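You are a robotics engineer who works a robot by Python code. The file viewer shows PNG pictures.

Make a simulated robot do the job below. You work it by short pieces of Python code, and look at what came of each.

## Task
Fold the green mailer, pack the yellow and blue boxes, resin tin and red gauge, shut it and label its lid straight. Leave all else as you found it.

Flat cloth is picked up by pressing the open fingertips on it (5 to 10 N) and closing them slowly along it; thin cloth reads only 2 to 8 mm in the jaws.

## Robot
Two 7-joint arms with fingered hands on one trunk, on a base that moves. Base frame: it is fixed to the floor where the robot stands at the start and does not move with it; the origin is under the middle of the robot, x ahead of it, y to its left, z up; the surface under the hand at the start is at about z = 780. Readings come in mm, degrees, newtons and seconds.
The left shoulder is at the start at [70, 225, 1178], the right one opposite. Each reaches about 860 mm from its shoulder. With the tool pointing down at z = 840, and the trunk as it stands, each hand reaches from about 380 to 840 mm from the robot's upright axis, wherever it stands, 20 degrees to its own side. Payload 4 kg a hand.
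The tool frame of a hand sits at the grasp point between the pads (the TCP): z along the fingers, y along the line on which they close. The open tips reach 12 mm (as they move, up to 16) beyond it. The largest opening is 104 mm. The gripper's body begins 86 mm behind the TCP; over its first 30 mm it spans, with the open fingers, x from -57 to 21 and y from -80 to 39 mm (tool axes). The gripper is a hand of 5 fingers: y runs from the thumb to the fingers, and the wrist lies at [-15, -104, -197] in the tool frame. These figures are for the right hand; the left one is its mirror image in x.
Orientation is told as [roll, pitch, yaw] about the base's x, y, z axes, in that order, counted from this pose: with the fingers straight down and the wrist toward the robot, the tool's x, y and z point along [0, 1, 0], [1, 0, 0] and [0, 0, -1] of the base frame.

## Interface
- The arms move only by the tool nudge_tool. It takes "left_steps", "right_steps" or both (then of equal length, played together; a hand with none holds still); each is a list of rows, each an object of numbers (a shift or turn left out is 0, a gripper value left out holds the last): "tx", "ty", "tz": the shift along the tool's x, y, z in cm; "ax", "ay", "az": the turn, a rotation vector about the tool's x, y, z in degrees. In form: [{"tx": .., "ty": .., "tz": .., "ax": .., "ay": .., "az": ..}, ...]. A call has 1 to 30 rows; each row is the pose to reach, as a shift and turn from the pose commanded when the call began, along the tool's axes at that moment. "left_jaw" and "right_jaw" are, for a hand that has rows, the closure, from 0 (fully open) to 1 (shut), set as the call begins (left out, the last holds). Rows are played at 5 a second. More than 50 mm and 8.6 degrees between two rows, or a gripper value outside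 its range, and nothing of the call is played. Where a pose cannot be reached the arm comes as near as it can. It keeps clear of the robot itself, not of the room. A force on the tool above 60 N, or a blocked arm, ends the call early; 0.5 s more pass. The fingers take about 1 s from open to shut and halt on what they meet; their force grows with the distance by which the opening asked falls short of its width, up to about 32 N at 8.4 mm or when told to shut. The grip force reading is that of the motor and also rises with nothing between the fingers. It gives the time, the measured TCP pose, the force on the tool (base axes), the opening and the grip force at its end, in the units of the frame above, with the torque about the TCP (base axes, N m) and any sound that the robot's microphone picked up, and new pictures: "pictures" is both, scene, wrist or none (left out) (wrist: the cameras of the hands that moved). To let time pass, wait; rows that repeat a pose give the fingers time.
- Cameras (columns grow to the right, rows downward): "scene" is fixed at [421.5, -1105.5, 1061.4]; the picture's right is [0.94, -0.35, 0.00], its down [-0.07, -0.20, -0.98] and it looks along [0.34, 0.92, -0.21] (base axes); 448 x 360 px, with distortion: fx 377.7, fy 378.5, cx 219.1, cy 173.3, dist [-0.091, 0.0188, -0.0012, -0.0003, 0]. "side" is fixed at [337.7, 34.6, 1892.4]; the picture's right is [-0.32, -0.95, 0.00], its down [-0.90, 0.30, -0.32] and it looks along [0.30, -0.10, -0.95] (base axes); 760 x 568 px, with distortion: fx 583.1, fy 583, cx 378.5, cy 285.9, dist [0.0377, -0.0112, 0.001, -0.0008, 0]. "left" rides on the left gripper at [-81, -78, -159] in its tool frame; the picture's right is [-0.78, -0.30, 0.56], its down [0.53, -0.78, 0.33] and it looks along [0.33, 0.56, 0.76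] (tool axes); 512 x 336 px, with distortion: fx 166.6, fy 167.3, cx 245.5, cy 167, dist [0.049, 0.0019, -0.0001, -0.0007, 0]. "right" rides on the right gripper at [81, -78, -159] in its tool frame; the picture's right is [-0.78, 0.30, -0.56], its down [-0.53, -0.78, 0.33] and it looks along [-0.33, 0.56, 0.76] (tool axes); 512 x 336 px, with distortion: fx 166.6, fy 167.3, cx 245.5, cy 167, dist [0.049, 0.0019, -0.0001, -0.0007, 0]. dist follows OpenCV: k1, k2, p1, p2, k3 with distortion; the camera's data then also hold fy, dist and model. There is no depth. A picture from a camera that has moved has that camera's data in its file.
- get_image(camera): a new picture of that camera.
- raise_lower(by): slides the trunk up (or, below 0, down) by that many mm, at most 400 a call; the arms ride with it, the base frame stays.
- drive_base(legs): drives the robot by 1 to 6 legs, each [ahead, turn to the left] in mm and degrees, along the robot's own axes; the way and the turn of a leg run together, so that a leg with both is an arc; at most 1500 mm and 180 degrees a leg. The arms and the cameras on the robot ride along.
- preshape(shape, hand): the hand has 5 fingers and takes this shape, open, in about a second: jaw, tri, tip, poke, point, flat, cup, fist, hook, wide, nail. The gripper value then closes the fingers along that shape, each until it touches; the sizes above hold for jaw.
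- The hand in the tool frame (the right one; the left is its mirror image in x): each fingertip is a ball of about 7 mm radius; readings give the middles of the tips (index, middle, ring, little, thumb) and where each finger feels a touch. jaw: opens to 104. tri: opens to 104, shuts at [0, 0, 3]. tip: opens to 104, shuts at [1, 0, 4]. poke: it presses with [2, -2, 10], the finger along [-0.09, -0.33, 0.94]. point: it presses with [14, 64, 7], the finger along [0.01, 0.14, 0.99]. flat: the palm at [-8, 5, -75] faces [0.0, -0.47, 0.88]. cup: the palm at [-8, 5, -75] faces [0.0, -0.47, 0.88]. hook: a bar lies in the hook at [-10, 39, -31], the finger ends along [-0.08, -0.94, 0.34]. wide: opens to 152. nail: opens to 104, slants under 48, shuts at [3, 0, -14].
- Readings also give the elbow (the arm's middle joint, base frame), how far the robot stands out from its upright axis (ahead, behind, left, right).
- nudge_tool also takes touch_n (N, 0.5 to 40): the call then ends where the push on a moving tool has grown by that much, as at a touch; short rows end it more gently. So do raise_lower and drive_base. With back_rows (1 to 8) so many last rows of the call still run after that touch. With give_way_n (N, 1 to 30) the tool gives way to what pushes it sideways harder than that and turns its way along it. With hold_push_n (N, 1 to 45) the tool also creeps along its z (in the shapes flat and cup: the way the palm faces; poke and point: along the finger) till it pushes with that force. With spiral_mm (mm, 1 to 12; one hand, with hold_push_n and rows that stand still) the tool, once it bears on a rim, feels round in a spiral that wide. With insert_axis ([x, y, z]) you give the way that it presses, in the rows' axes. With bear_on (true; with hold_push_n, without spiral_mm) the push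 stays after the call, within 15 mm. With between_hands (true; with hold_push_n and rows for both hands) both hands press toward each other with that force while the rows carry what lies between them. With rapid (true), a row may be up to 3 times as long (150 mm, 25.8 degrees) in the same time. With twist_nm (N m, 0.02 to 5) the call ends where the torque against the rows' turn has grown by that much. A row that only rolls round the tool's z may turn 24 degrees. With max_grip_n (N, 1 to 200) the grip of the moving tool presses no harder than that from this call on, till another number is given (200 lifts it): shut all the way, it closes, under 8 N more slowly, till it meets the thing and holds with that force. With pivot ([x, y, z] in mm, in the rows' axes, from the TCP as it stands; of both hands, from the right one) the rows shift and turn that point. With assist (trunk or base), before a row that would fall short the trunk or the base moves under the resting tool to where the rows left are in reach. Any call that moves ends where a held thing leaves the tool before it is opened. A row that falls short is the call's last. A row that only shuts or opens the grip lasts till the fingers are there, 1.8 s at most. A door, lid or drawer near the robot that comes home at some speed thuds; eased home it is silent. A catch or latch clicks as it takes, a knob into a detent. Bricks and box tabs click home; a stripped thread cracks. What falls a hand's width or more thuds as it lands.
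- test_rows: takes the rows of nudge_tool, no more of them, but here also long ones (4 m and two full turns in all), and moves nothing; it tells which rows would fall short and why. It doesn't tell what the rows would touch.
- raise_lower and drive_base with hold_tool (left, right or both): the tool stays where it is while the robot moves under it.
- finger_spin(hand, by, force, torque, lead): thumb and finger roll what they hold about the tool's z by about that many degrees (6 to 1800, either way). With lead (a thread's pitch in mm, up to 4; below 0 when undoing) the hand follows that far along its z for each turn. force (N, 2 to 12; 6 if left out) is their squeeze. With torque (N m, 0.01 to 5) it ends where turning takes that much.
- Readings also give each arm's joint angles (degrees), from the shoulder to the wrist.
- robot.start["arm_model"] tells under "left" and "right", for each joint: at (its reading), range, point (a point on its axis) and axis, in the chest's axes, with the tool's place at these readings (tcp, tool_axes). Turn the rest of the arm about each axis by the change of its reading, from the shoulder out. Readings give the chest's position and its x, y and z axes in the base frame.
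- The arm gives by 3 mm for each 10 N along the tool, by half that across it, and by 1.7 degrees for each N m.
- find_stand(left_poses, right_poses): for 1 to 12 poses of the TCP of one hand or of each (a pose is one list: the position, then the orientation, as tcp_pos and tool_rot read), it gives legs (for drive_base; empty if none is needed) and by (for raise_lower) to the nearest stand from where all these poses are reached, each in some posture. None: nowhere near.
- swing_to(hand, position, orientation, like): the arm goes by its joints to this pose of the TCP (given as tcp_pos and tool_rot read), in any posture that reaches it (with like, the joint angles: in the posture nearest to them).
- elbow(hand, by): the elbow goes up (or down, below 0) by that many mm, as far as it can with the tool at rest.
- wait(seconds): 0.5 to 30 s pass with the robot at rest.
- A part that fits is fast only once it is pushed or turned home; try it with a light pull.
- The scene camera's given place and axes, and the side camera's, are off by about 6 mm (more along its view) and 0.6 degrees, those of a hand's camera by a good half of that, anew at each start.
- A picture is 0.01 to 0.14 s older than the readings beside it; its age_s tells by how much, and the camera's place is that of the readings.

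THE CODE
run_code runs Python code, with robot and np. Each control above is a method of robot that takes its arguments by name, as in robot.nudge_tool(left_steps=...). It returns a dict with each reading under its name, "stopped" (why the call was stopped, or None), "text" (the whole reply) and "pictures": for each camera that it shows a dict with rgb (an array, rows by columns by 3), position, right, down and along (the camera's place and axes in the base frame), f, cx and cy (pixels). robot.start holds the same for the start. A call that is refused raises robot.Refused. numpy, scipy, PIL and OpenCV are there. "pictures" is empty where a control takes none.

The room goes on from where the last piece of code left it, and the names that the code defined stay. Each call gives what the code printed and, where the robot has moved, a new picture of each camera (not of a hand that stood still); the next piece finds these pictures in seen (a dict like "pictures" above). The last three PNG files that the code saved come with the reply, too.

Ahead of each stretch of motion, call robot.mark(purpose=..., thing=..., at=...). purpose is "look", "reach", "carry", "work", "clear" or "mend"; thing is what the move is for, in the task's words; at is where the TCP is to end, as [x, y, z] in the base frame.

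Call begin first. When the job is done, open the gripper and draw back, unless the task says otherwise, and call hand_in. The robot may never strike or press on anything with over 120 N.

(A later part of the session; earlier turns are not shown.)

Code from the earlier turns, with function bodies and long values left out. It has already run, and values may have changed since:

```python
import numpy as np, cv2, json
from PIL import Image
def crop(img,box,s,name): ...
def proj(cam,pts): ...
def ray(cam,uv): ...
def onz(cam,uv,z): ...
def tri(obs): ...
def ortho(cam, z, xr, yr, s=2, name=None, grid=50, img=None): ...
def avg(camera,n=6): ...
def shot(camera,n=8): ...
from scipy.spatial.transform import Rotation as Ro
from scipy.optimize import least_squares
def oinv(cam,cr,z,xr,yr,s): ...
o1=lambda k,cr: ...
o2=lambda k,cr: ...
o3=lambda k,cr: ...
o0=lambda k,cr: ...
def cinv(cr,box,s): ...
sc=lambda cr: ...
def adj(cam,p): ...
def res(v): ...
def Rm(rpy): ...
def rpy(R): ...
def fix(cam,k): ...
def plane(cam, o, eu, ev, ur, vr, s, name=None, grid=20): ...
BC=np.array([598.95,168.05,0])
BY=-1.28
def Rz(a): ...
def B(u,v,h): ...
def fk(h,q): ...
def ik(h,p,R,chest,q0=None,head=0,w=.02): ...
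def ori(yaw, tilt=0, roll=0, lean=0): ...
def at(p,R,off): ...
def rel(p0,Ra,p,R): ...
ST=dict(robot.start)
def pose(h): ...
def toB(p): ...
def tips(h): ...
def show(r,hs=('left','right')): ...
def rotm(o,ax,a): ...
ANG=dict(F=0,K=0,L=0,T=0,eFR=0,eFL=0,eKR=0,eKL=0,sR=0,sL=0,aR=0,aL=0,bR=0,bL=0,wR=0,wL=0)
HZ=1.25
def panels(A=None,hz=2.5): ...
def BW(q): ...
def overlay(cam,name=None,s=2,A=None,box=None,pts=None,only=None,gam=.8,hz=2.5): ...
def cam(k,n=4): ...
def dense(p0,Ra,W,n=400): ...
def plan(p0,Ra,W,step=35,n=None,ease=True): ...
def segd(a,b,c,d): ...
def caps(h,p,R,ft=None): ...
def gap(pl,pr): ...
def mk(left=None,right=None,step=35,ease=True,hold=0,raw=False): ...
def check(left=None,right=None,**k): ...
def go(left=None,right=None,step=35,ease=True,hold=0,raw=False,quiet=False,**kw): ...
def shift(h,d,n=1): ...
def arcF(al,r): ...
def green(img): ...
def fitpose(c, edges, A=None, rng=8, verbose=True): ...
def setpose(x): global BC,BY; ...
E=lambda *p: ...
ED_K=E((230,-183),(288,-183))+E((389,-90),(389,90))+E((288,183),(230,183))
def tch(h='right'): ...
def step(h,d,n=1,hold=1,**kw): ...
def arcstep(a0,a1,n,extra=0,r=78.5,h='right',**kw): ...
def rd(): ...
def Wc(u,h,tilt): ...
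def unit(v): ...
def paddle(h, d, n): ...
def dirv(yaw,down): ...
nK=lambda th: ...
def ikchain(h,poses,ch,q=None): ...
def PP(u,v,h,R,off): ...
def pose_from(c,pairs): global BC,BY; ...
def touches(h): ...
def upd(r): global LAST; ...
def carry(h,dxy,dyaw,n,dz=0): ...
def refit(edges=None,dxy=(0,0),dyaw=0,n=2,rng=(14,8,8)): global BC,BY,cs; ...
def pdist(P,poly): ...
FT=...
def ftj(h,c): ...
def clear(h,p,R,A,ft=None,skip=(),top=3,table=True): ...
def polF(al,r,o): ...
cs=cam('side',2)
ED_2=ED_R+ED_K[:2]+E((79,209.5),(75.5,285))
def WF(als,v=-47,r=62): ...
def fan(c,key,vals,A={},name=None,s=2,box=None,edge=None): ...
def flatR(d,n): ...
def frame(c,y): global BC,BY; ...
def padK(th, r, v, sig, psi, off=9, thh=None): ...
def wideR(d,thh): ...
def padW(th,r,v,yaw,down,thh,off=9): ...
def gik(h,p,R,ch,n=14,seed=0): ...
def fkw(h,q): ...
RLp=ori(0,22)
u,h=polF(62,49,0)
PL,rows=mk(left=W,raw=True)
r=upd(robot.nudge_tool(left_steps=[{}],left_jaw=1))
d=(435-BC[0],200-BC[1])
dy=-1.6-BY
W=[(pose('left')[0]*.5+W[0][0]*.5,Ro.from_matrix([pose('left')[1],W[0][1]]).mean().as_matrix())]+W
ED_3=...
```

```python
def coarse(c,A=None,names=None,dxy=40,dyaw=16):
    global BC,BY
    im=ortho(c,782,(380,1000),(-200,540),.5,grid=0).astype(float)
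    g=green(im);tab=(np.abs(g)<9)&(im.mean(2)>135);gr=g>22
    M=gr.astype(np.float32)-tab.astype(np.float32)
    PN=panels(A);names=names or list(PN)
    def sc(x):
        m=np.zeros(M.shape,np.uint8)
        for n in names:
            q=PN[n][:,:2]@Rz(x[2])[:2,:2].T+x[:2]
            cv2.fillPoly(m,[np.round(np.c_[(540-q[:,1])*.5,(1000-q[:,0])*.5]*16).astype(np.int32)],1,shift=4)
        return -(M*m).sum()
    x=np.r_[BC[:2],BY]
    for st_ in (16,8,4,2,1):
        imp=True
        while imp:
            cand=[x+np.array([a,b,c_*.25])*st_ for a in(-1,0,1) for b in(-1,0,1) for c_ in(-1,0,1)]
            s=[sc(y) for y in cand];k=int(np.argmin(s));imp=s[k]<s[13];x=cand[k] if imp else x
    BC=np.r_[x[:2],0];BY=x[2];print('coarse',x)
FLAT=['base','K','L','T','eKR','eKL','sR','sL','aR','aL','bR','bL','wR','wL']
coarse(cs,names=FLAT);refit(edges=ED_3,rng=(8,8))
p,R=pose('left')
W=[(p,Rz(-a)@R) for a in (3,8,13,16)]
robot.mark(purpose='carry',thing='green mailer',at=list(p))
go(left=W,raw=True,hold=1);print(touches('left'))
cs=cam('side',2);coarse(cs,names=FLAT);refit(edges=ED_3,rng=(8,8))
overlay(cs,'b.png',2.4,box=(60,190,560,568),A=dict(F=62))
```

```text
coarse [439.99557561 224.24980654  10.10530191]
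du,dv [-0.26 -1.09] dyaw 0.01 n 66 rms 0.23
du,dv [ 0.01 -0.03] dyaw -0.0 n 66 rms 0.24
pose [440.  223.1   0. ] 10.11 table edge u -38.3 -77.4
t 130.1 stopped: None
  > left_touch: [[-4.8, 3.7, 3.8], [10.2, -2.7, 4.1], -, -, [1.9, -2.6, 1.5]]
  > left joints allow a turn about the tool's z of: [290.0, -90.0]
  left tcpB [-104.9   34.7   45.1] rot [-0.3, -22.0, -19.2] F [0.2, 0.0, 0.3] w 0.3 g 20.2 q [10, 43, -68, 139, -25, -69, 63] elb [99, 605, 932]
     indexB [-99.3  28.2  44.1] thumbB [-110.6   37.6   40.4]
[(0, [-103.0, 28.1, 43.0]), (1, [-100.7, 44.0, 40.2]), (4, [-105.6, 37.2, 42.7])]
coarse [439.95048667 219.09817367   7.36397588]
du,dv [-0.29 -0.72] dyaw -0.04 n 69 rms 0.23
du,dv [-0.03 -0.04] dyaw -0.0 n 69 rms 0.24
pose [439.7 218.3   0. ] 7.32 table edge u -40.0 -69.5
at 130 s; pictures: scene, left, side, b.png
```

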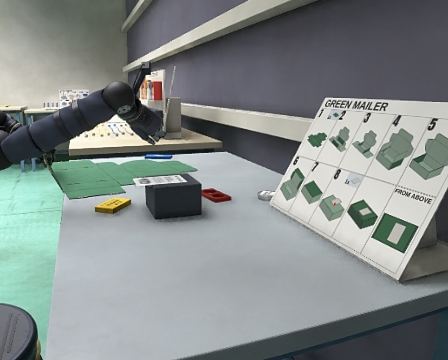

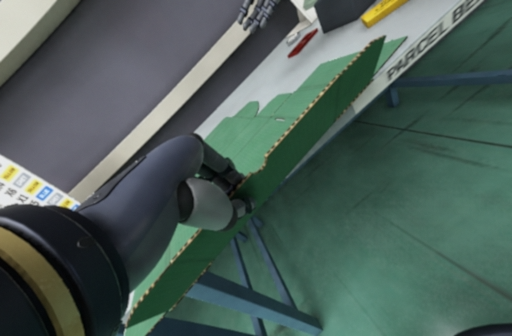

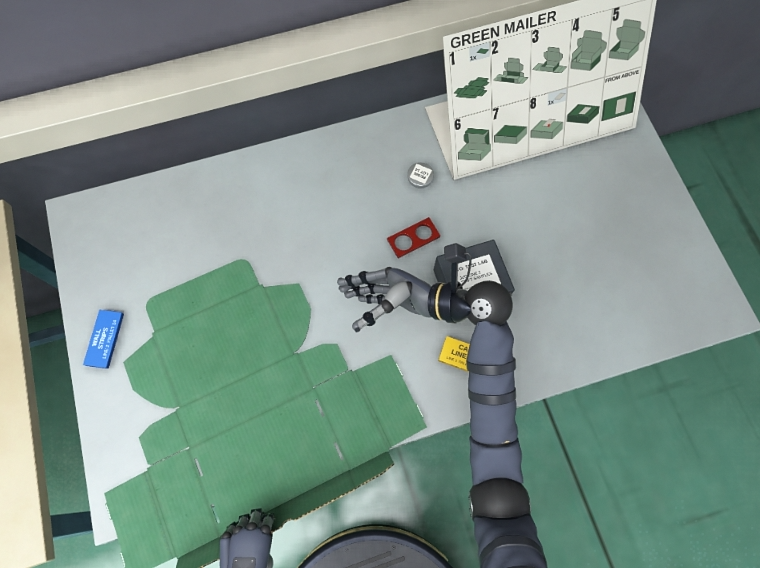

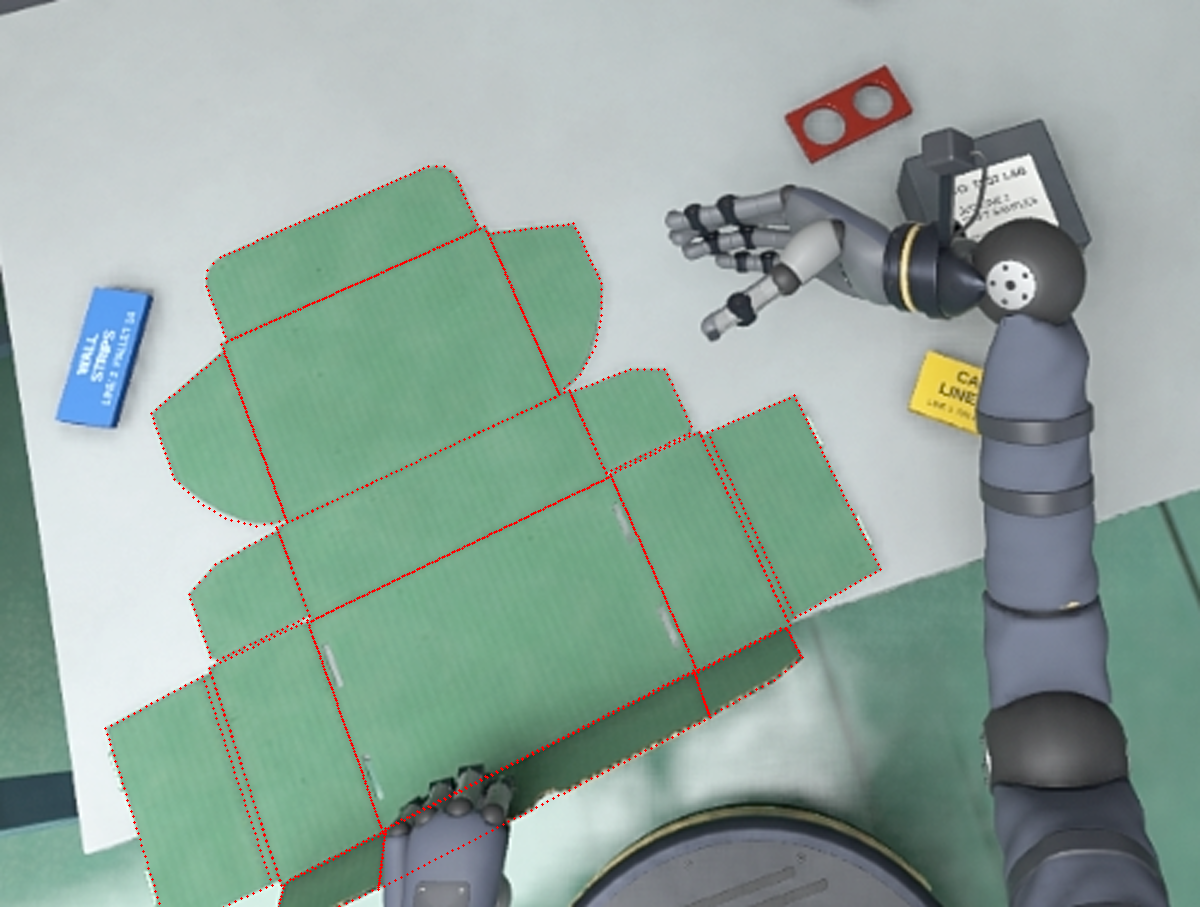

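```python
EDGE0=np.array([391.5,200,780.]);EDIR=unit([.019,1,0])
def tipT(b): return Ro.from_rotvec(-EDIR*np.radians(b)).as_matrix()
pT0,RT0=pose('left')
def tipW(b):
    f=b/20;return (EDGE0+tipT(b)@(pT0-EDGE0)+np.array([-4,0,-7])*min(1,f*2),tipT(b*.65)@RT0)
W=[tipW(b) for b in (2,6,10,14,18,20)]
PL,rows=mk(left=W,raw=True);t=robot.test_rows(**rows)['text'];print(t,(W[-1][0]-pT0).round(1))
if t.startswith('every'):
    robot.mark(purpose='work',thing='green mailer',at=list(W[-1][0]))
    go(left=W,raw=True,hold=1);print(touches('left'))
    robot.mark(purpose='reach',thing='green mailer back wall',at=list(B(200,-160,70)))
    r=upd(robot.preshape(shape='wide',hand='right'));print(ST['right_fingertips'])
    crop((255*(cam('scene',3)['rgb']/255.)**.6).astype(np.uint8),(20,90,240,230),6,'a.png')
```

```text
every row is in reach
left fingertips at the last pose, as now bent (base frame): [[318.0, 230.0, 795.0], [323.0, 248.0, 794.0], [324.0, 265.0, 797.0], [323.0, 280.0, 809.0], [310.0, 242.0, 789.0]] [-15.7   0.2 -30.8]
t 134.0 stopped: None
  > left_touch: [[-6.8, 1.0, 4.2], [11.5, -1.4, 5.1], [28.4, -5.5, 0.6], -, [2.3, -4.9, 1.0]]
  > left joints allow a turn about the tool's z of: [200.0, -110.0]
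  left tcpB [-122.2   34.9   17.1] rot [5.1, -34.5, -21.9] F [-0.7, -0.8, 3.2] w 0.3 g 19.8 q [1, 44, -72, 131, -56, -61, 76] elb [56, 610, 925]
     indexB [-119.5   26.7   17. ] thumbB [-127.    40.2   10.5]
[(0, [-122.2, 27.6, 13.7]), (1, [-115.4, 44.8, 13.0]), (2, [-113.3, 62.4, 15.6]), (4, [-124.1, 38.8, 13.7])]
[[5.6, 81.9, -12.7], [-11.7, 83.4, -12.6], [-26.8, 79.4, -13.6], [-45.0, 73.4, -34.1], [0.0, -83.5, -13.8]]
at 135 s; pictures: scene, right, left, side, a.png
```

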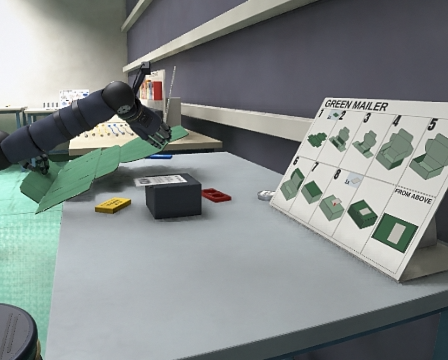

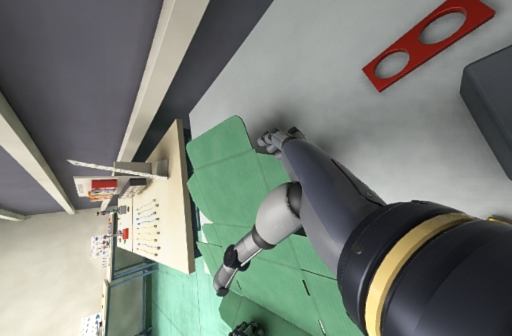

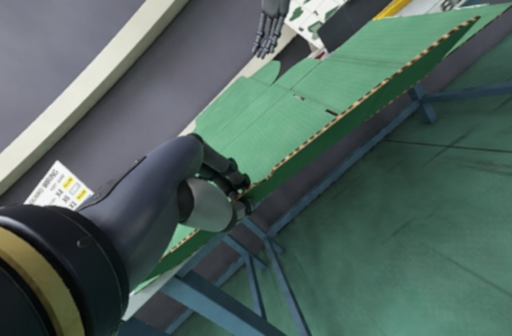

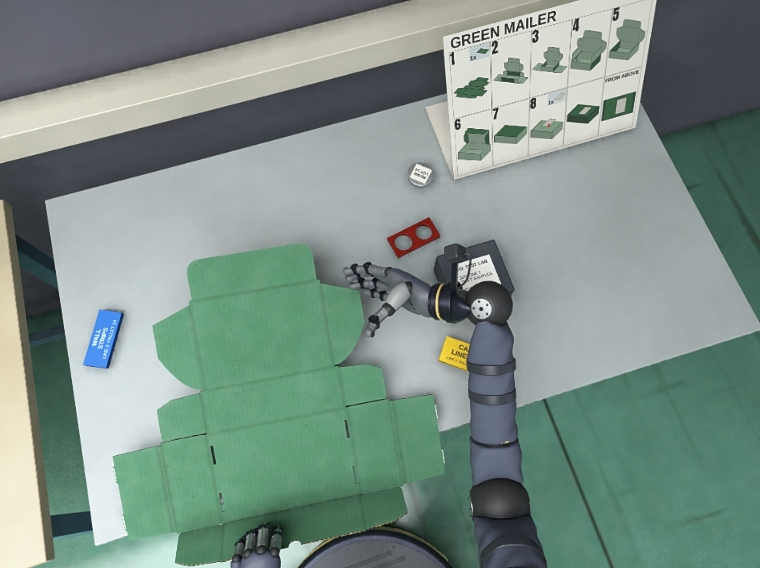

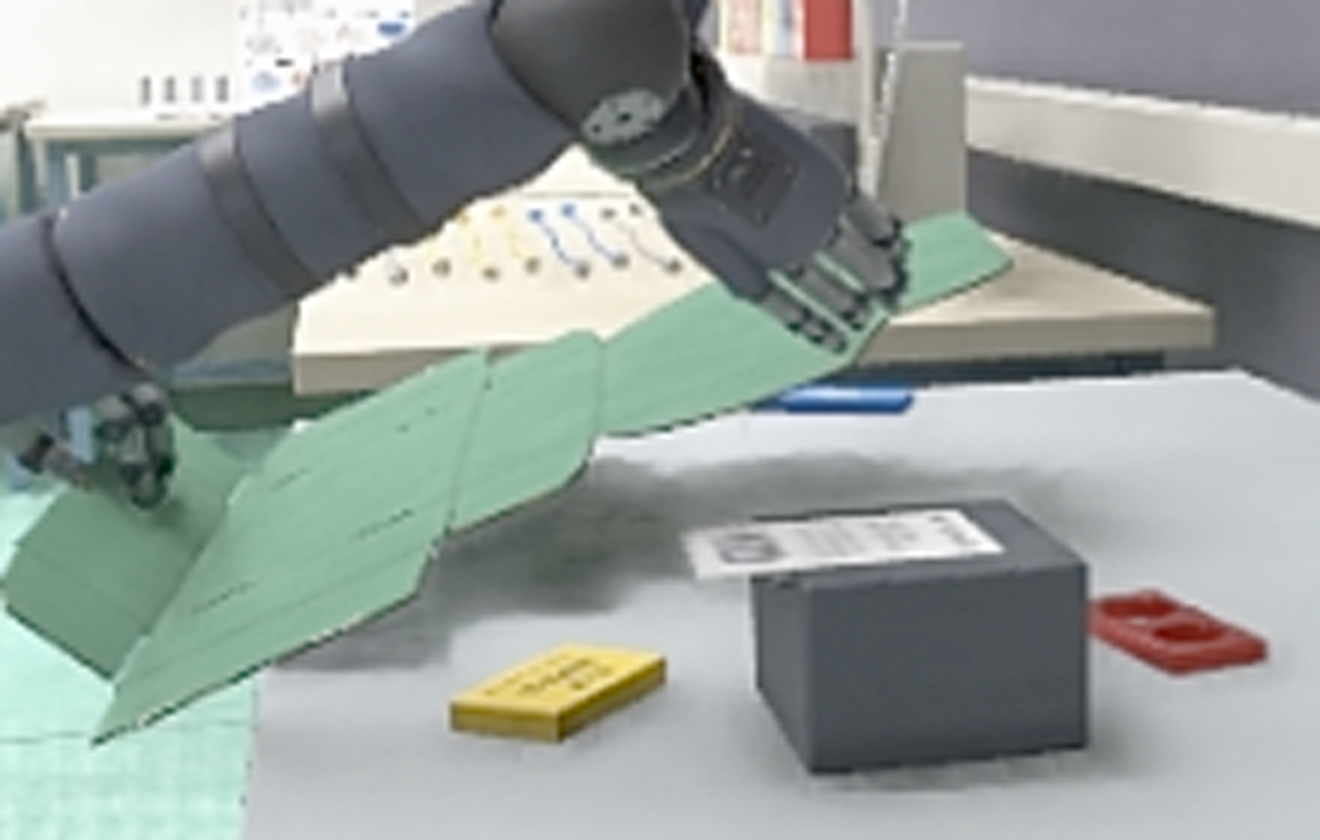

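```python
def ptP(name,u,v,A,hz=2.5):
    # a point of the flat blank that belongs to panel name, in box axes after folding
    A={**ANG,**A};I=np.eye(4);F=rotm((-81,0,HZ),(0,1,0),A['F']);K=rotm((81,0,HZ),(0,-1,0),A['K']);L=K@rotm((159,0,HZ),(0,-1,0),A['L'])
    T=dict(base=I,F=F,K=K,L=L,T=L@rotm((318,0,HZ),(0,-1,0),A['T']))
    for s,n in((-1,'R'),(1,'L')):
        T['eF'+n]=F@rotm((0,s*123.5,HZ),(s,0,0),A['eF'+n]);T['eK'+n]=K@rotm((0,s*123.5,HZ),(s,0,0),A['eK'+n])
        T['s'+n]=rotm((0,s*126,HZ),(s,0,0),A['s'+n]);T['a'+n]=T['s'+n]@rotm((0,s*203.5,HZ),(s,0,0),A['a'+n]);T['b'+n]=T['a'+n]@rotm((0,s*209.5,HZ),(s,0,0),A['b'+n])
        T['w'+n]=L@rotm((0,s*115,HZ),(s,0,0),A['w'+n])
    return (T[name]@np.array([u,v,hz,1]))[:3]
def fit3(obs,free,A0={},six=False,fixpose=False):
    def un(x):
        A={**A0,**dict(zip(free,x[6:]))};R=Rz(x[2])@Ro.from_euler('yx',[-x[4],x[5]],degrees=True).as_matrix();return A,R,np.array([x[0],x[1],780+x[3]])
    x0=np.r_[BC[:2],BY,0,0,0,[A0.get(k,0) for k in free]]
    def f(x):
        A,R,t=un(x);r=[proj(c,t+R@ptP(n,u,v,A))[0]-uv for c,n,u,v,uv in obs]
        return np.r_[np.ravel(r),(x[3:6])*(.001 if six else 100),(x[:3]-x0[:3])*(100 if fixpose else 1e-3),(x[6:]-x0[6:])*.01]
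    s=least_squares(f,x0,loss='soft_l1');print('xy yaw z pitch roll',s.x[:6].round(1),dict(zip(free,s.x[6:].round(1))),'res',np.abs(s.fun[:2*len(obs)]).reshape(-1,2).max(1).round(1))
    return s.x,un(s.x)
cs=cam('side',2);cn=cam('scene',2)
s6=lambda cr:cinv(cr,(20,90),6)
obs=[(cs,'L',318,115,(191,299)),(cs,'L',318,-115,(320,281)),(cs,'wL',288,183,(152,326)),(cs,'wR',288,-183,(360,290)),(cs,'bL',75.5,285,(113,456)),(cs,'bL',-75.5,285,(129,537)),(cs,'bR',75.5,-285,(434,394)),(cs,'bR',-75.5,-285,(445,474)),(cs,'eKL',141,200,(157,409)),(cs,'eKR',141,-200,(383,371)),
(cn,'bR',-75.5,-285,s6((93,741))),(cn,'bR',75.5,-285,s6((418,593))),(cn,'wR',288,-183,s6((845,366))),(cn,'base',81,126,s6((490,362))),(cn,'K',159,123.5,s6((604,347)))]
x3,(A3,R3,t3)=fit3(obs,['K','L','sR','sL'],six=True)
for n,u,v in (('wR',230,-183),('wR',288,-183),('L',159,-115),('L',240,-100),('eKR',141,-200),('eKR',85,-200),('bR',75.5,-285),('base',-81,35),('base',-81,-126),('base',-81,126)): print(n,u,v,(t3+R3@ptP(n,u,v,A3)).round())
print(tips('right').round(),tips('left').round())
```

```text
xy yaw z pitch roll [415.9 190.2  -7.8  26.5  23.5   2.9] {'K': np.float64(-15.3), 'L': np.float64(12.6), 'sR': np.float64(-4.9), 'sL': np.float64(-5.4)} res [2.4 0.6 1.2 0.7 1.4 0.9 1.  0.7 0.5 2.5 0.3 0.9 0.2 2.6 0.3]
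wR 230 -183 [605. -24. 868.]
wR 288 -183 [659. -32. 889.]
L 159 -115 [549.  54. 846.]
L 240 -100 [626.  57. 876.]
eKR 141 -200 [520. -28. 839.]
eKR 85 -200 [465. -20. 831.]
bR 75.5 -285 [ 450. -102.  812.]
base -81 35 [346. 237. 778.]
base -81 -126 [324.  77. 770.]
base -81 126 [359. 327. 783.]
[[ 684.  -18.  938.]
 [ 676.  -19.  923.]
 [ 664.  -21.  913.]
 [ 649.  -43.  904.]
 [ 545.  -15. 1028.]] [[317. 228. 796.]
 [323. 248. 795.]
 [321. 265. 799.]
 [322. 277. 811.]
 [308. 241. 789.]]
at 135 s; pictures: none, as the robot has not moved
```

```python
def clear3(h,p,R,A,R3,t3,ft,top=3):
    C=caps(h,p,R,ft);PN=panels(A,1.25);out=[];t=np.linspace(0,1,10)[:,None]
    for k,(a,b,r) in C.items():
        Pw=a+t*(b-a);P=(Pw-t3)@R3
        for n,poly in PN.items(): out.append((round(float(pdist(P,poly).min()-r-1.3),1),k,n))
    return sorted(out)[:top]
FT['right']['wide']=[[5.6,82,-12.7],[-11.7,83.4,-12.6],[-27,80,-13.6],[-45,73.4,-34],[0,-83.5,-13.8]];WM=np.array([-11.7,83.4,-12.6])
old=frame((471,200),0)
def WW(p,yaw,down,thh): R=wideR(dirv(yaw,down),thh);return (at(p,R,WM),R)
Rw=[WW([655,-78,908],52,27,42),WW([642,-80,848],54,25,20),WW([655,-25,828],58,22,12),WW([680,62,820],62,20,10)]
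PL=check(right=Rw,step=28)
for w in PL['right']: print((w[0]+w[1]@WM).round(),clear3('right',*w,{**A3,'F':60},R3,t3,FT['right']['wide'],2),clear('right',*w,{},FT['right']['wide'],skip=list(panels()),top=1))
im=overlay(cs,None,2,only=[])
for n,poly in panels({**A3,'F':55}).items():
    uv=(proj(cs,poly@R3.T+t3)+.5)*2-.5;cv2.polylines(im,[uv.round().astype(np.int32)],True,(255,0,0),1)
Image.fromarray(im[400:,100:1200]).save('a.png')
```

```text
rows 13 hand gap (351.3, 'f0b', 'f3b')
every row is in reach
right fingertips at the last pose, as now bent (base frame): [[695.0, 54.0, 823.0], [680.0, 61.0, 820.0], [664.0, 66.0, 820.0], [640.0, 55.0, 814.0], [639.0, 3.0, 970.0]]
[672. -32. 920.] [(13.6, 'f2b', 'wR'), (20.9, 'f3b', 'wR')] [(105.7, 'palm1', 'dispenser')]
[664. -58. 915.] [(23.4, 'f2b', 'wR'), (28.4, 'f1b', 'wR')] [(85.8, 'palm1', 'dispenser')]
[657. -75. 910.] [(37.6, 'f2b', 'wR'), (39.0, 'f1b', 'wR')] [(73.3, 'palm1', 'dispenser')]
[651. -81. 903.] [(41.9, 'f2b', 'wR'), (42.3, 'f1b', 'wR')] [(66.7, 'palm1', 'dispenser')]
[647. -84. 888.] [(42.6, 'f2b', 'wR'), (43.4, 'f1b', 'wR')] [(56.7, 'palm1', 'dispenser')]
[644. -84. 870.] [(43.7, 'f2b', 'wR'), (45.8, 'f1b', 'wR')] [(47.5, 'palm1', 'dispenser')]
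[642. -82. 853.] [(45.7, 'f2b', 'wR'), (49.6, 'f1b', 'wR')] [(34.3, 'palm2', 'dispenser')]
[646. -63. 838.] [(39.3, 'f2b', 'wR'), (44.6, 'f1b', 'wR')] [(33.2, 'palm2', 'dispenser')]
[653. -35. 830.] [(32.4, 'f2b', 'wR'), (35.4, 'f2a', 'wR')] [(28.9, 'cuff', 'label')]
[661.  -7. 825.] [(23.1, 'f2a', 'wR'), (25.6, 'f2b', 'wR')] [(28.2, 'cuff', 'label')]
[669.  20. 822.] [(14.1, 'palm1', 'wR'), (15.3, 'f3a', 'wR')] [(24.6, 'wrist', 'label')]
[677.  48. 820.] [(-0.9, 'palm1', 'wR'), (10.6, 'f3a', 'wR')] [(27.0, 'f3b', 'table')]
[680.  62. 820.] [(-9.0, 'palm1', 'wR'), (2.0, 'thumb0', 'wR')] [(26.9, 'f3b', 'table')]
at 135 s; pictures: scene, side, a.png
```

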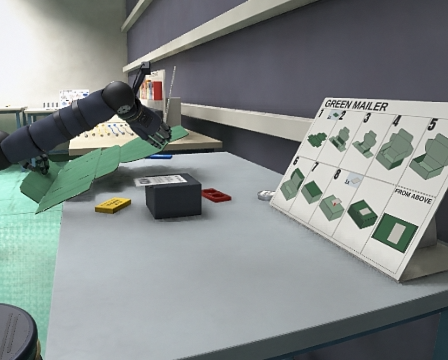

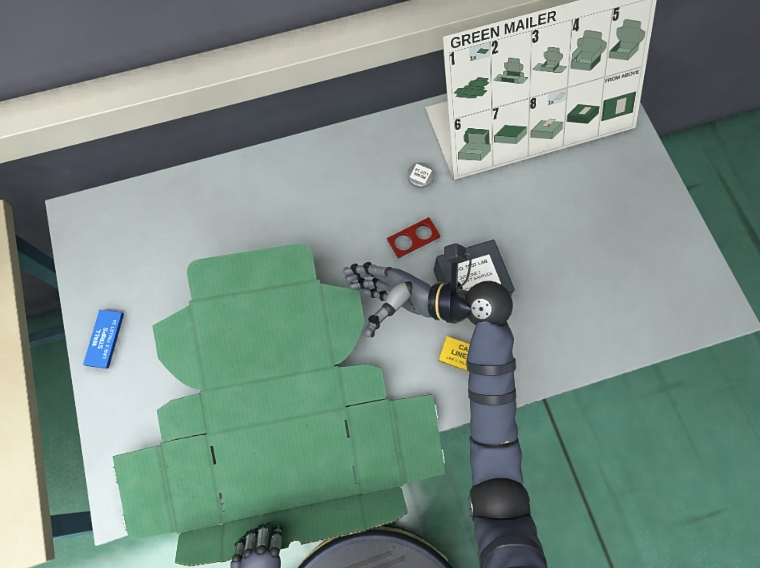

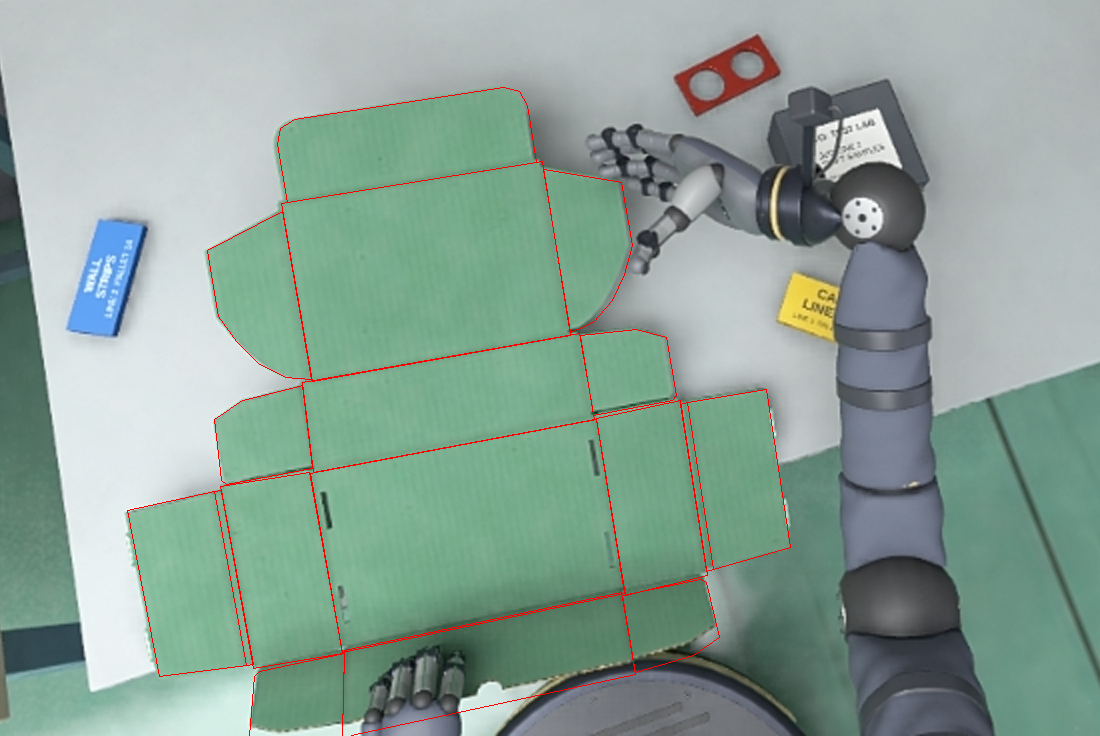

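```python
Rw=[WW([655,-78,908],52,27,42),WW([642,-80,848],54,25,20),WW([655,-25,828],58,22,12),WW([676,44,820],62,20,10)]
robot.mark(purpose='reach',thing='green mailer back wall',at=list(Rw[-1][0]))
go(right=Rw,step=28)
Lw=[tipW(b) for b in (17,13,9,5,2,0)]
Lw=[(p+[2*(i+1),0,0],R) for i,(p,R) in enumerate(Lw)]+[(pT0+[12+8*i,.5*i,0],Rz(1.2*i)@RT0) for i in (1,2,3,4)]
r0=pose('right');r1=WW([692,72,822],63,19,10)
Rw=plan(*r0,[r1],n=len(Lw),ease=False)
Rw=[r0]*2+plan(*r0,[r1],n=len(Lw)-2,ease=False)
robot.mark(purpose='carry',thing='green mailer',at=list(Lw[-1][0]))
go(Lw,Rw,raw=True,hold=1);print(touches('left'),touches('right'))
crop((255*(cam('scene',3)['rgb']/255.)**.6).astype(np.uint8),(20,90,240,230),6,'a.png')
```

```text
t 138.0 stopped: None
  > left_touch: [[-7.1, 1.0, 3.8], [10.3, -1.6, 5.0], [26.0, -5.9, 0.4], -, [0.3, -3.4, 0.7]]
  > right joints allow a turn about the tool's z of: [30.0, -100.0]
  right tcpB [ 194.6 -175.7  122.7] rot [159.1, 63.8, 46.3] F [0.6, -0.1, -0.6] w 152.0 g 0.1 q [36, 8, 9, 54, 78, -76, 85] elb [253, -106, 928]
     indexB [ 220.4 -163.7   44.7] thumbB [ 164.8 -215.1  191.7]
t 140.7 stopped: None
  > left_touch: [[-8.4, 1.4, 3.9], [11.1, -3.1, 4.8], [25.5, -6.9, -3.2], -, [0.5, -3.6, 2.2]]
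  > right_touch: [[5.7, 77.7, -11.7], [-11.1, 78.2, -11.1], -, [-51.2, 57.9, -56.8], -]
  > left joints allow a turn about the tool's z of: [310.0, -90.0]
  > right joints allow a turn about the tool's z of: [20.0, -100.0]
  left tcpB [-95.5  41.1  45.1] rot [-0.7, -21.7, -14.1] F [-2.8, 0.1, 2.8] w 0.3 g 19.7 q [15, 40, -64, 134, -20, -71, 64] elb [122, 593, 922]
     indexB [-90.6  33.1  43.1] thumbB [-102.1   43.2   38.9]
  right tcpB [ 207.2 -151.   122.1] rot [159.3, 62.7, 47.4] F [1.7, -0.2, -0.4] w 152.0 g 0.0 q [40, 6, 8, 48, 78, -74, 82] elb [271, -91, 940]
     indexB [ 233.4 -137.8   42.4] thumbB [ 177.3 -191.9  190.2]
[(0, [-94.9, 32.2, 42.1]), (1, [-93.8, 52.1, 39.4]), (2, [-96.5, 67.7, 45.2]), (4, [-97.8, 42.2, 41.7])] [(0, [232.9, -137.0, 49.0]), (1, [218.1, -129.6, 46.0]), (3, [161.9, -159.2, 38.0])]
at 141 s; pictures: scene, right, left, side, a.png
```

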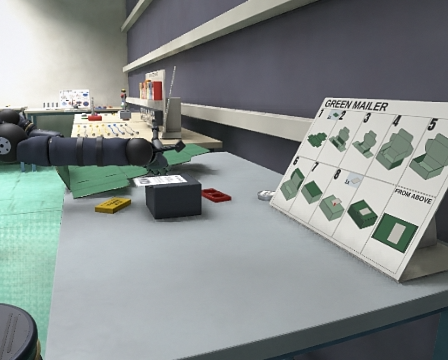

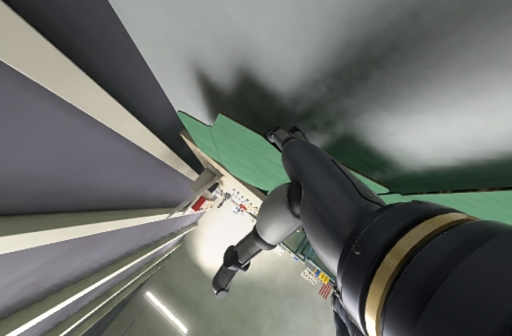

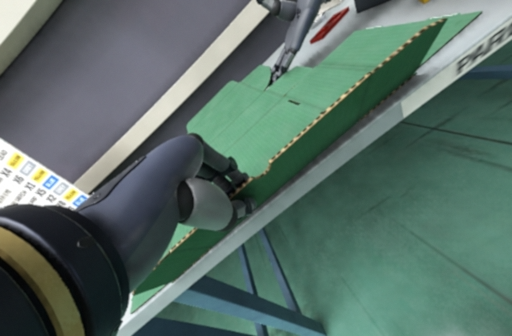

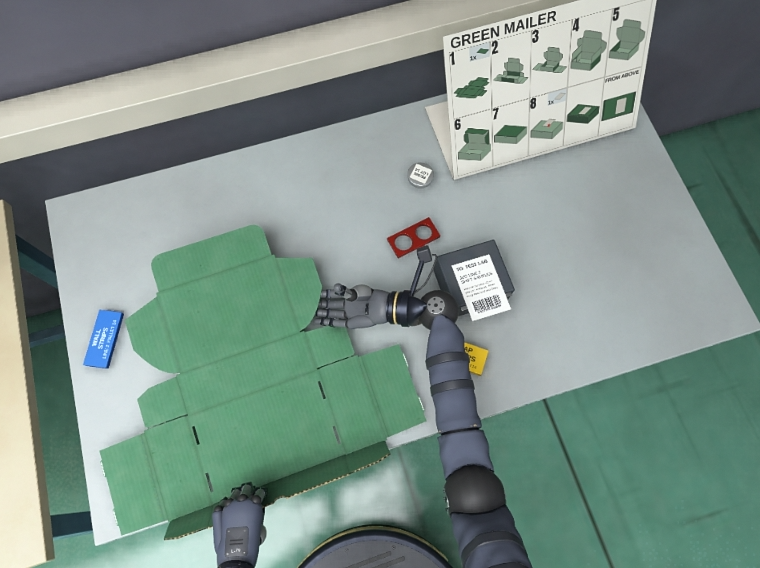

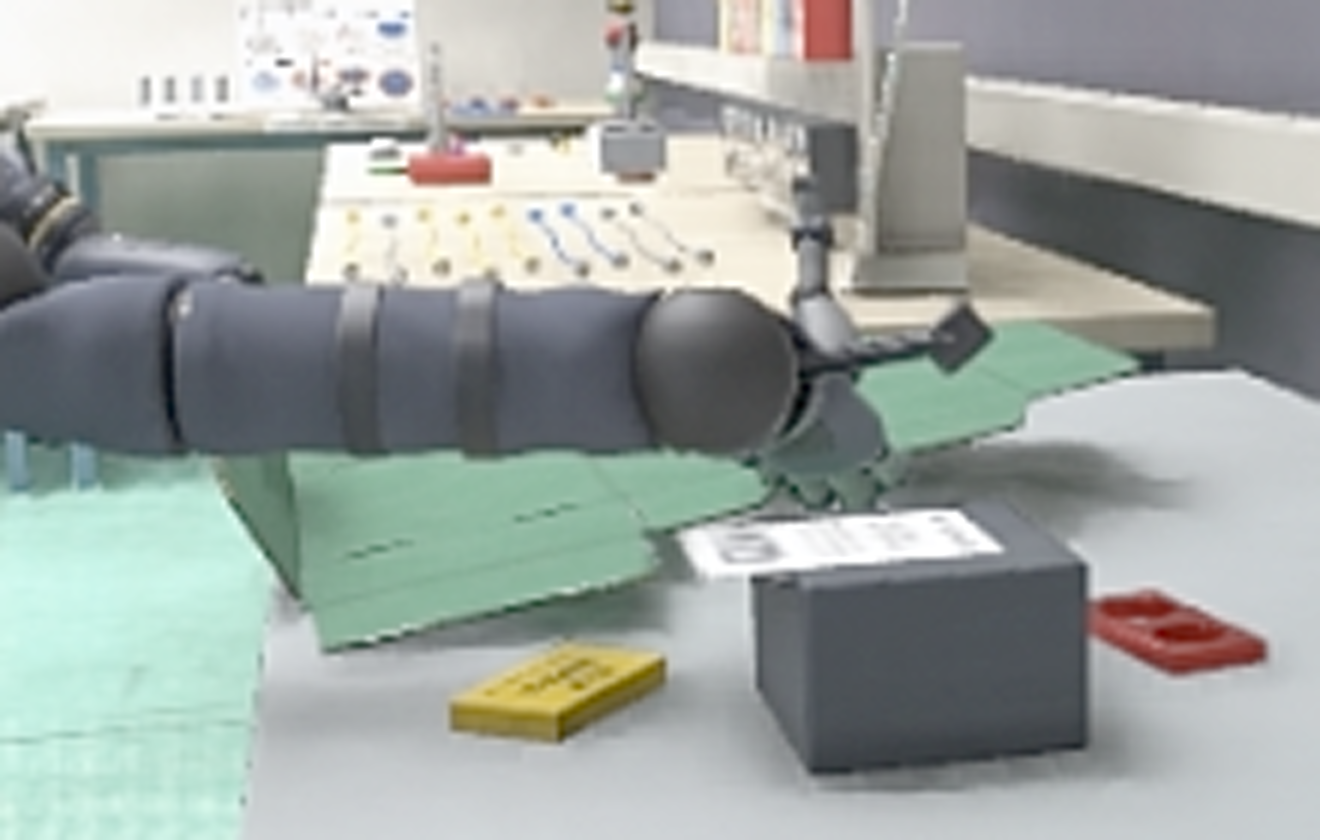

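```python
cs=cam('side',3);cn=cam('scene',2)
def gridcrop(c,box,s,name,g=10,gam=.8):
    im=overlay(c,None,s,box=box,only=[],gam=gam)
    for x in range((box[0]//g+1)*g,box[2],g):
        X=int(round((x-box[0]+.5)*s-.5))
        if x%(2*g)==0: cv2.putText(im,str(x),(X-12,12),0,.4,(255,0,0),1)
        for y in range((box[1]//g+1)*g,box[3],g):
            Y=int(round((y-box[1]+.5)*s-.5));cv2.circle(im,(X,Y),1,(255,0,0),-1)
    for y in range((box[1]//(2*g)+1)*2*g,box[3],2*g): cv2.putText(im,str(y),(0,int(round((y-box[1]+.5)*s))+4),0,.4,(255,0,0),1)
    Image.fromarray(im).save(name)
crop(cs['rgb'],(80,210,460,568),3.5,'a.png')
```

```text
at 141 s; pictures: a.png
```

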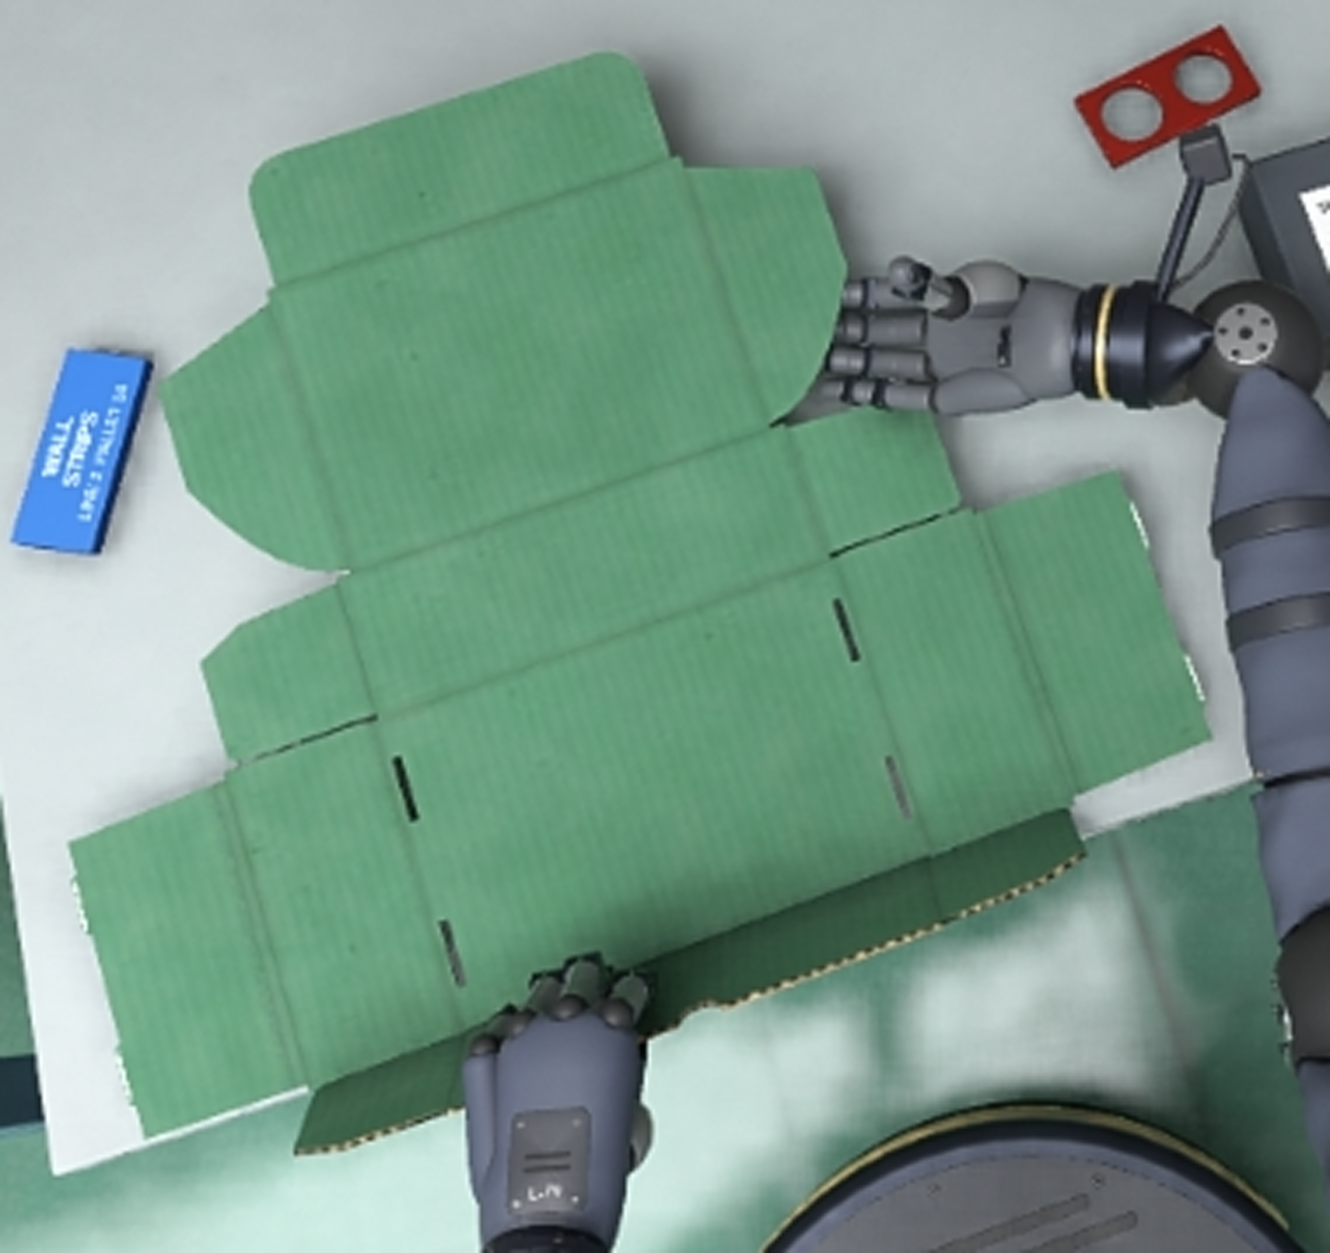

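```python
k=lambda cr:cinv(cr,(80,210),3.5)
obs=[(cs,'L',318,115,k((269,290))),(cs,'L',318,-115,k((681,157))),(cs,'wL',288,183,k((160,384))),(cs,'wR',288,-183,k((813,168))),(cs,'bL',75.5,285,k((69,842))),(cs,'bL',-75.5,285,k((145,1139))),(cs,'bR',75.5,-285,k((1119,468))),(cs,'bR',-75.5,-285,k((1213,740))),(cs,'eKL',141,200,k((200,664))),(cs,'base',43.5,119.5,k((406,789))),(cs,'base',-43.5,119.5,k((453,953))),(cs,'base',43.5,-119.5,k((847,631))),(cs,'base',-43.5,-119.5,k((898,787))),(cs,'F',-141,-200,k((1086,855))),(cs,'F',-141,200,k((294,1152))),
(cn,'bR',-75.5,-285,s6((322,650))),(cn,'bR',75.5,-285,s6((655,568))),(cn,'wR',288,-183,s6((1025,424)))]
x3,(A3,R3,t3)=fit3(obs,['K','L','sR','sL','wR','F'],A0=dict(F=60),six=True)
for n,u,v in (('wR',230,-183),('L',240,-115),('eKR',141,-200),('base',81,-126),('base',81,126),('base',-81,-126),('base',-81,126)): print(n,u,v,(t3+R3@ptP(n,u,v,A3)).round())
print(((tips('right')-t3)@R3).round())
```

```text
xy yaw z pitch roll [ 4.805e+02  2.091e+02  1.100e+00  1.260e+01  9.000e+00 -2.000e-01] {'K': np.float64(1.2), 'L': np.float64(-2.2), 'sR': np.float64(-0.5), 'sL': np.float64(0.5), 'wR': np.float64(1.8), 'F': np.float64(69.6)} res [0.3 0.  0.4 0.6 0.2 0.2 0.7 0.1 0.9 0.3 0.3 0.2 0.7 0.3 0.3 0.3 0.6 0.6]
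wR 230 -183 [710.  31. 834.]
L 240 -115 [719.  99. 833.]
eKR 141 -200 [623.  12. 819.]
base 81 -126 [562.  85. 808.]
base 81 126 [558. 337. 807.]
base -81 -126 [402.  82. 783.]
base -81 126 [398. 334. 782.]
[[ 223. -151.   -6.]
 [ 208. -144.   -6.]
 [ 192. -140.   -7.]
 [ 167. -151.  -11.]
 [ 190. -205.  149.]]
at 141 s; pictures: none, as the robot has not moved
```

```python
frame((481.5,209),1.1)
NAILL=np.array([0,-11,12.])
RLq=ori(-18,47)
pl,Rl=pose('left')
def LW(u,v,h,R): return (at(B(u,v,h),R,NAILL),R)
Lw=[(pl+[-14,0,26],Rl),LW(-112,28,84,ori(-16,27))]
Lw2=[LW(-80,8,74,ori(-17,36)),LW(-55,-10,42,ori(-18,45)),LW(-48,-15,14,RLq)]
Rin=WW(B(232,-92,42),68,15,12)
print(clear3('right',*Rin,A3,R3,t3,FT['right']['wide'],4),clear('right',*Rin,{},FT['right']['wide'],skip=list(panels()),top=2))
check(right=[Rin])
PL=check(left=Lw+Lw2,step=25)
for w in PL['left']: print(toB(w[0]+w[1]@NAILL).round(),clear3('left',*w,{**A3,'F':60},R3,t3,ftj('left',.9),2))
for th in (100,130,145,150): print(th,clear('left',*LW(-48,-15,3,RLq),dict(F=32,K=th),ftj('left',1),skip=['base'],table=False))
```

```text
[(-11.0, 'f3a', 'wR'), (-9.3, 'f1b', 'wR'), (-8.8, 'f1a', 'wR'), (-8.8, 'f2b', 'wR')] [(25.5, 'f3a', 'table'), (25.6, 'f3b', 'table')]
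rows 3 hand gap (304.0, 'f0b', 'f3b')
right hand would fall short: row 3 (row 3: the arm is stretched; short by 6.0 mm and 1.0 degrees; the last pose is in reach with the trunk moved by -50.0 mm; with assist the robot looks for a place from which the rows are in reach)
right fingertips at the last pose, as now bent (base frame): [[732.0, 114.0, 825.0], [717.0, 120.0, 821.0], [701.0, 122.0, 817.0], [678.0, 108.0, 808.0], [675.0, 45.0, 966.0]]
rows 8 hand gap (230.1, 'f0b', 'f3b')
every row is in reach
left fingertips at the last pose, as now bent (base frame): [[438.0, 186.0, 809.0], [440.0, 205.0, 806.0], [437.0, 221.0, 808.0], [438.0, 237.0, 817.0], [430.0, 196.0, 800.0]]
[-119.   36.   39.] [(-5.8, 'thumb', 'F'), (8.3, 'f0b', 'F')]
[-124.   35.   63.] [(-0.7, 'thumb', 'F'), (19.3, 'f0b', 'F')]
[-113.   29.   84.] [(21.7, 'thumb', 'F'), (42.1, 'f0b', 'F')]
[-92.  16.  79.] [(26.9, 'thumb', 'F'), (42.2, 'thumb0', 'F')]
[-72.   3.  68.] [(21.8, 'thumb0', 'F'), (22.8, 'thumb', 'F')]
[-59.  -8.  49.] [(-0.2, 'thumb0', 'F'), (5.8, 'thumb', 'F')]
[-50. -13.  26.] [(-11.9, 'thumb0', 'F'), (-5.9, 'thumb', 'F')]
[-48. -15.  14.] [(-15.9, 'thumb0', 'F'), (-9.0, 'thumb', 'F')]
100 [(-13.3, 'thumb0', 'F'), (-7.3, 'thumb', 'F'), (8.8, 'cuff', 'F')]
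130 [(-13.3, 'thumb0', 'F'), (-7.3, 'thumb', 'F'), (8.8, 'cuff', 'F')]
145 [(-13.3, 'thumb0', 'F'), (-7.3, 'thumb', 'F'), (1.4, 'palm1', 'L')]
150 [(-14.5, 'palm1', 'L'), (-13.3, 'thumb0', 'F'), (-9.0, 'f3a', 'L')]
at 141 s; pictures: scene, side
```

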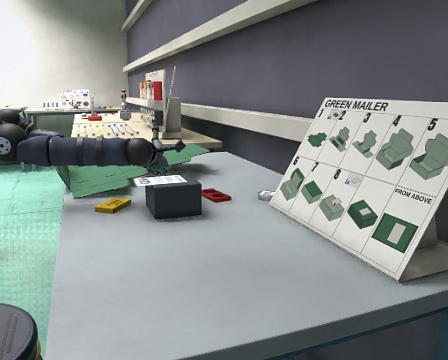

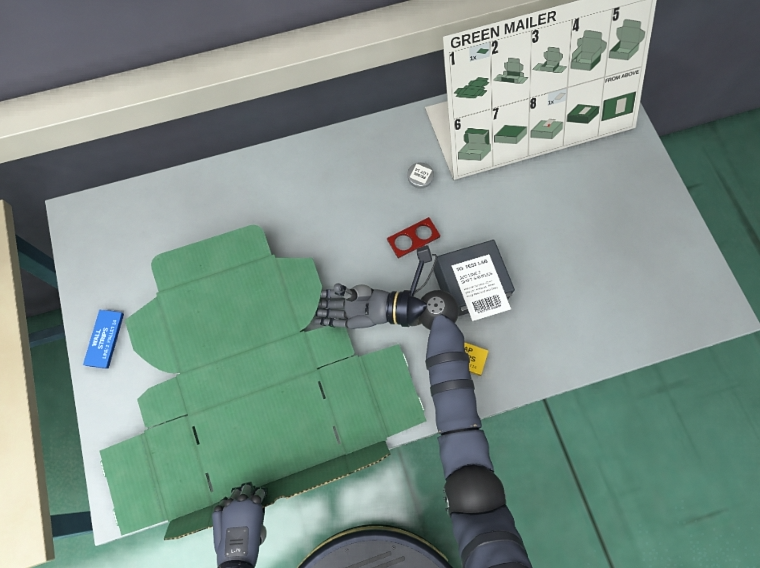

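```python
p,R=pose('right');r1=(p+[8,16,0],R)
robot.mark(purpose='reach',thing='green mailer',at=list(LW(-48,-15,3,RLq)[0]))
Lw=[(pl+[-2,0,1],Rl),(pl+[-6,0,8],Rl),(pl+[-15,0,28],Rl),LW(-112,28,84,ori(-16,27))]
go(Lw,[(p+(r1[0]-p)*f,R) for f in (.3,.7,1,1)],raw=True,left_jaw=.78,max_grip_n=200)
go(left=Lw2,step=20,left_jaw=1);print(touches('left'),touches('right'))
```

```text
t 142.1 stopped: None
  > left_touch: [-, -, -, -, [3.1, -16.0, 3.7]]
  > right_touch: [[5.4, 77.9, -11.9], [-11.1, 77.4, -9.6], -, [-51.8, 57.8, -57.0], -]
  > left joints allow a turn about the tool's z of: [320.0, -80.0]
  > right joints allow a turn about the tool's z of: [20.0, -90.0]
  left tcpB [-106.7   27.6   96.9] rot [0.2, -27.0, -15.1] F [-0.3, 0.2, 0.5] w 23.5 g 0.0 q [16, 38, -64, 141, -23, -76, 60] elb [128, 585, 915]
     indexB [-91.   16.9 102.2] thumbB [-125.3   32.6   83.7]
  right tcpB [ 203.  -147.3  120.8] rot [159.7, 62.8, 47.7] F [1.4, 0.0, 0.5] w 152.0 g 0.0 q [42, 5, 8, 45, 78, -73, 81] elb [276, -85, 943]
     indexB [ 229.2 -134.6   41. ] thumbB [ 172.5 -187.7  188.9]
t 144.0 stopped: None
  > left_touch: [[-7.0, 24.1, 0.1], [10.1, 11.7, -0.6], [28.9, 15.7, -7.8], [45.8, 11.5, -11.6], [6.0, -14.9, 8.1]]
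  > right_touch: [-, [-12.0, 78.8, -10.5], [-28.7, 79.1, -15.7], [-50.7, 71.4, -43.5], -]
  > left joints allow a turn about the tool's z of: [130.0, -90.0]
  left tcpB [-56.8 -10.8  56.6] rot [0.6, -46.9, -17.2] F [-14.3, 16.0, 53.1] w 13.2 g 11.2 q [12, 33, -66, 119, -57, -53, 82] elb [111, 559, 899]
     indexB [-37.4 -23.3  70. ] thumbB [-66.1  -8.1  46.6]
[(0, [-43.3, -22.7, 74.1]), (1, [-46.5, -3.6, 65.6]), (2, [-43.2, 15.0, 73.6]), (3, [-43.4, 32.9, 73.3]), (4, [-59.0, -3.7, 40.2])] [(1, [211.2, -126.1, 49.5]), (2, [194.7, -123.5, 44.1]), (3, [164.0, -140.4, 35.1])]
at 144 s; pictures: scene, right, left, side
```

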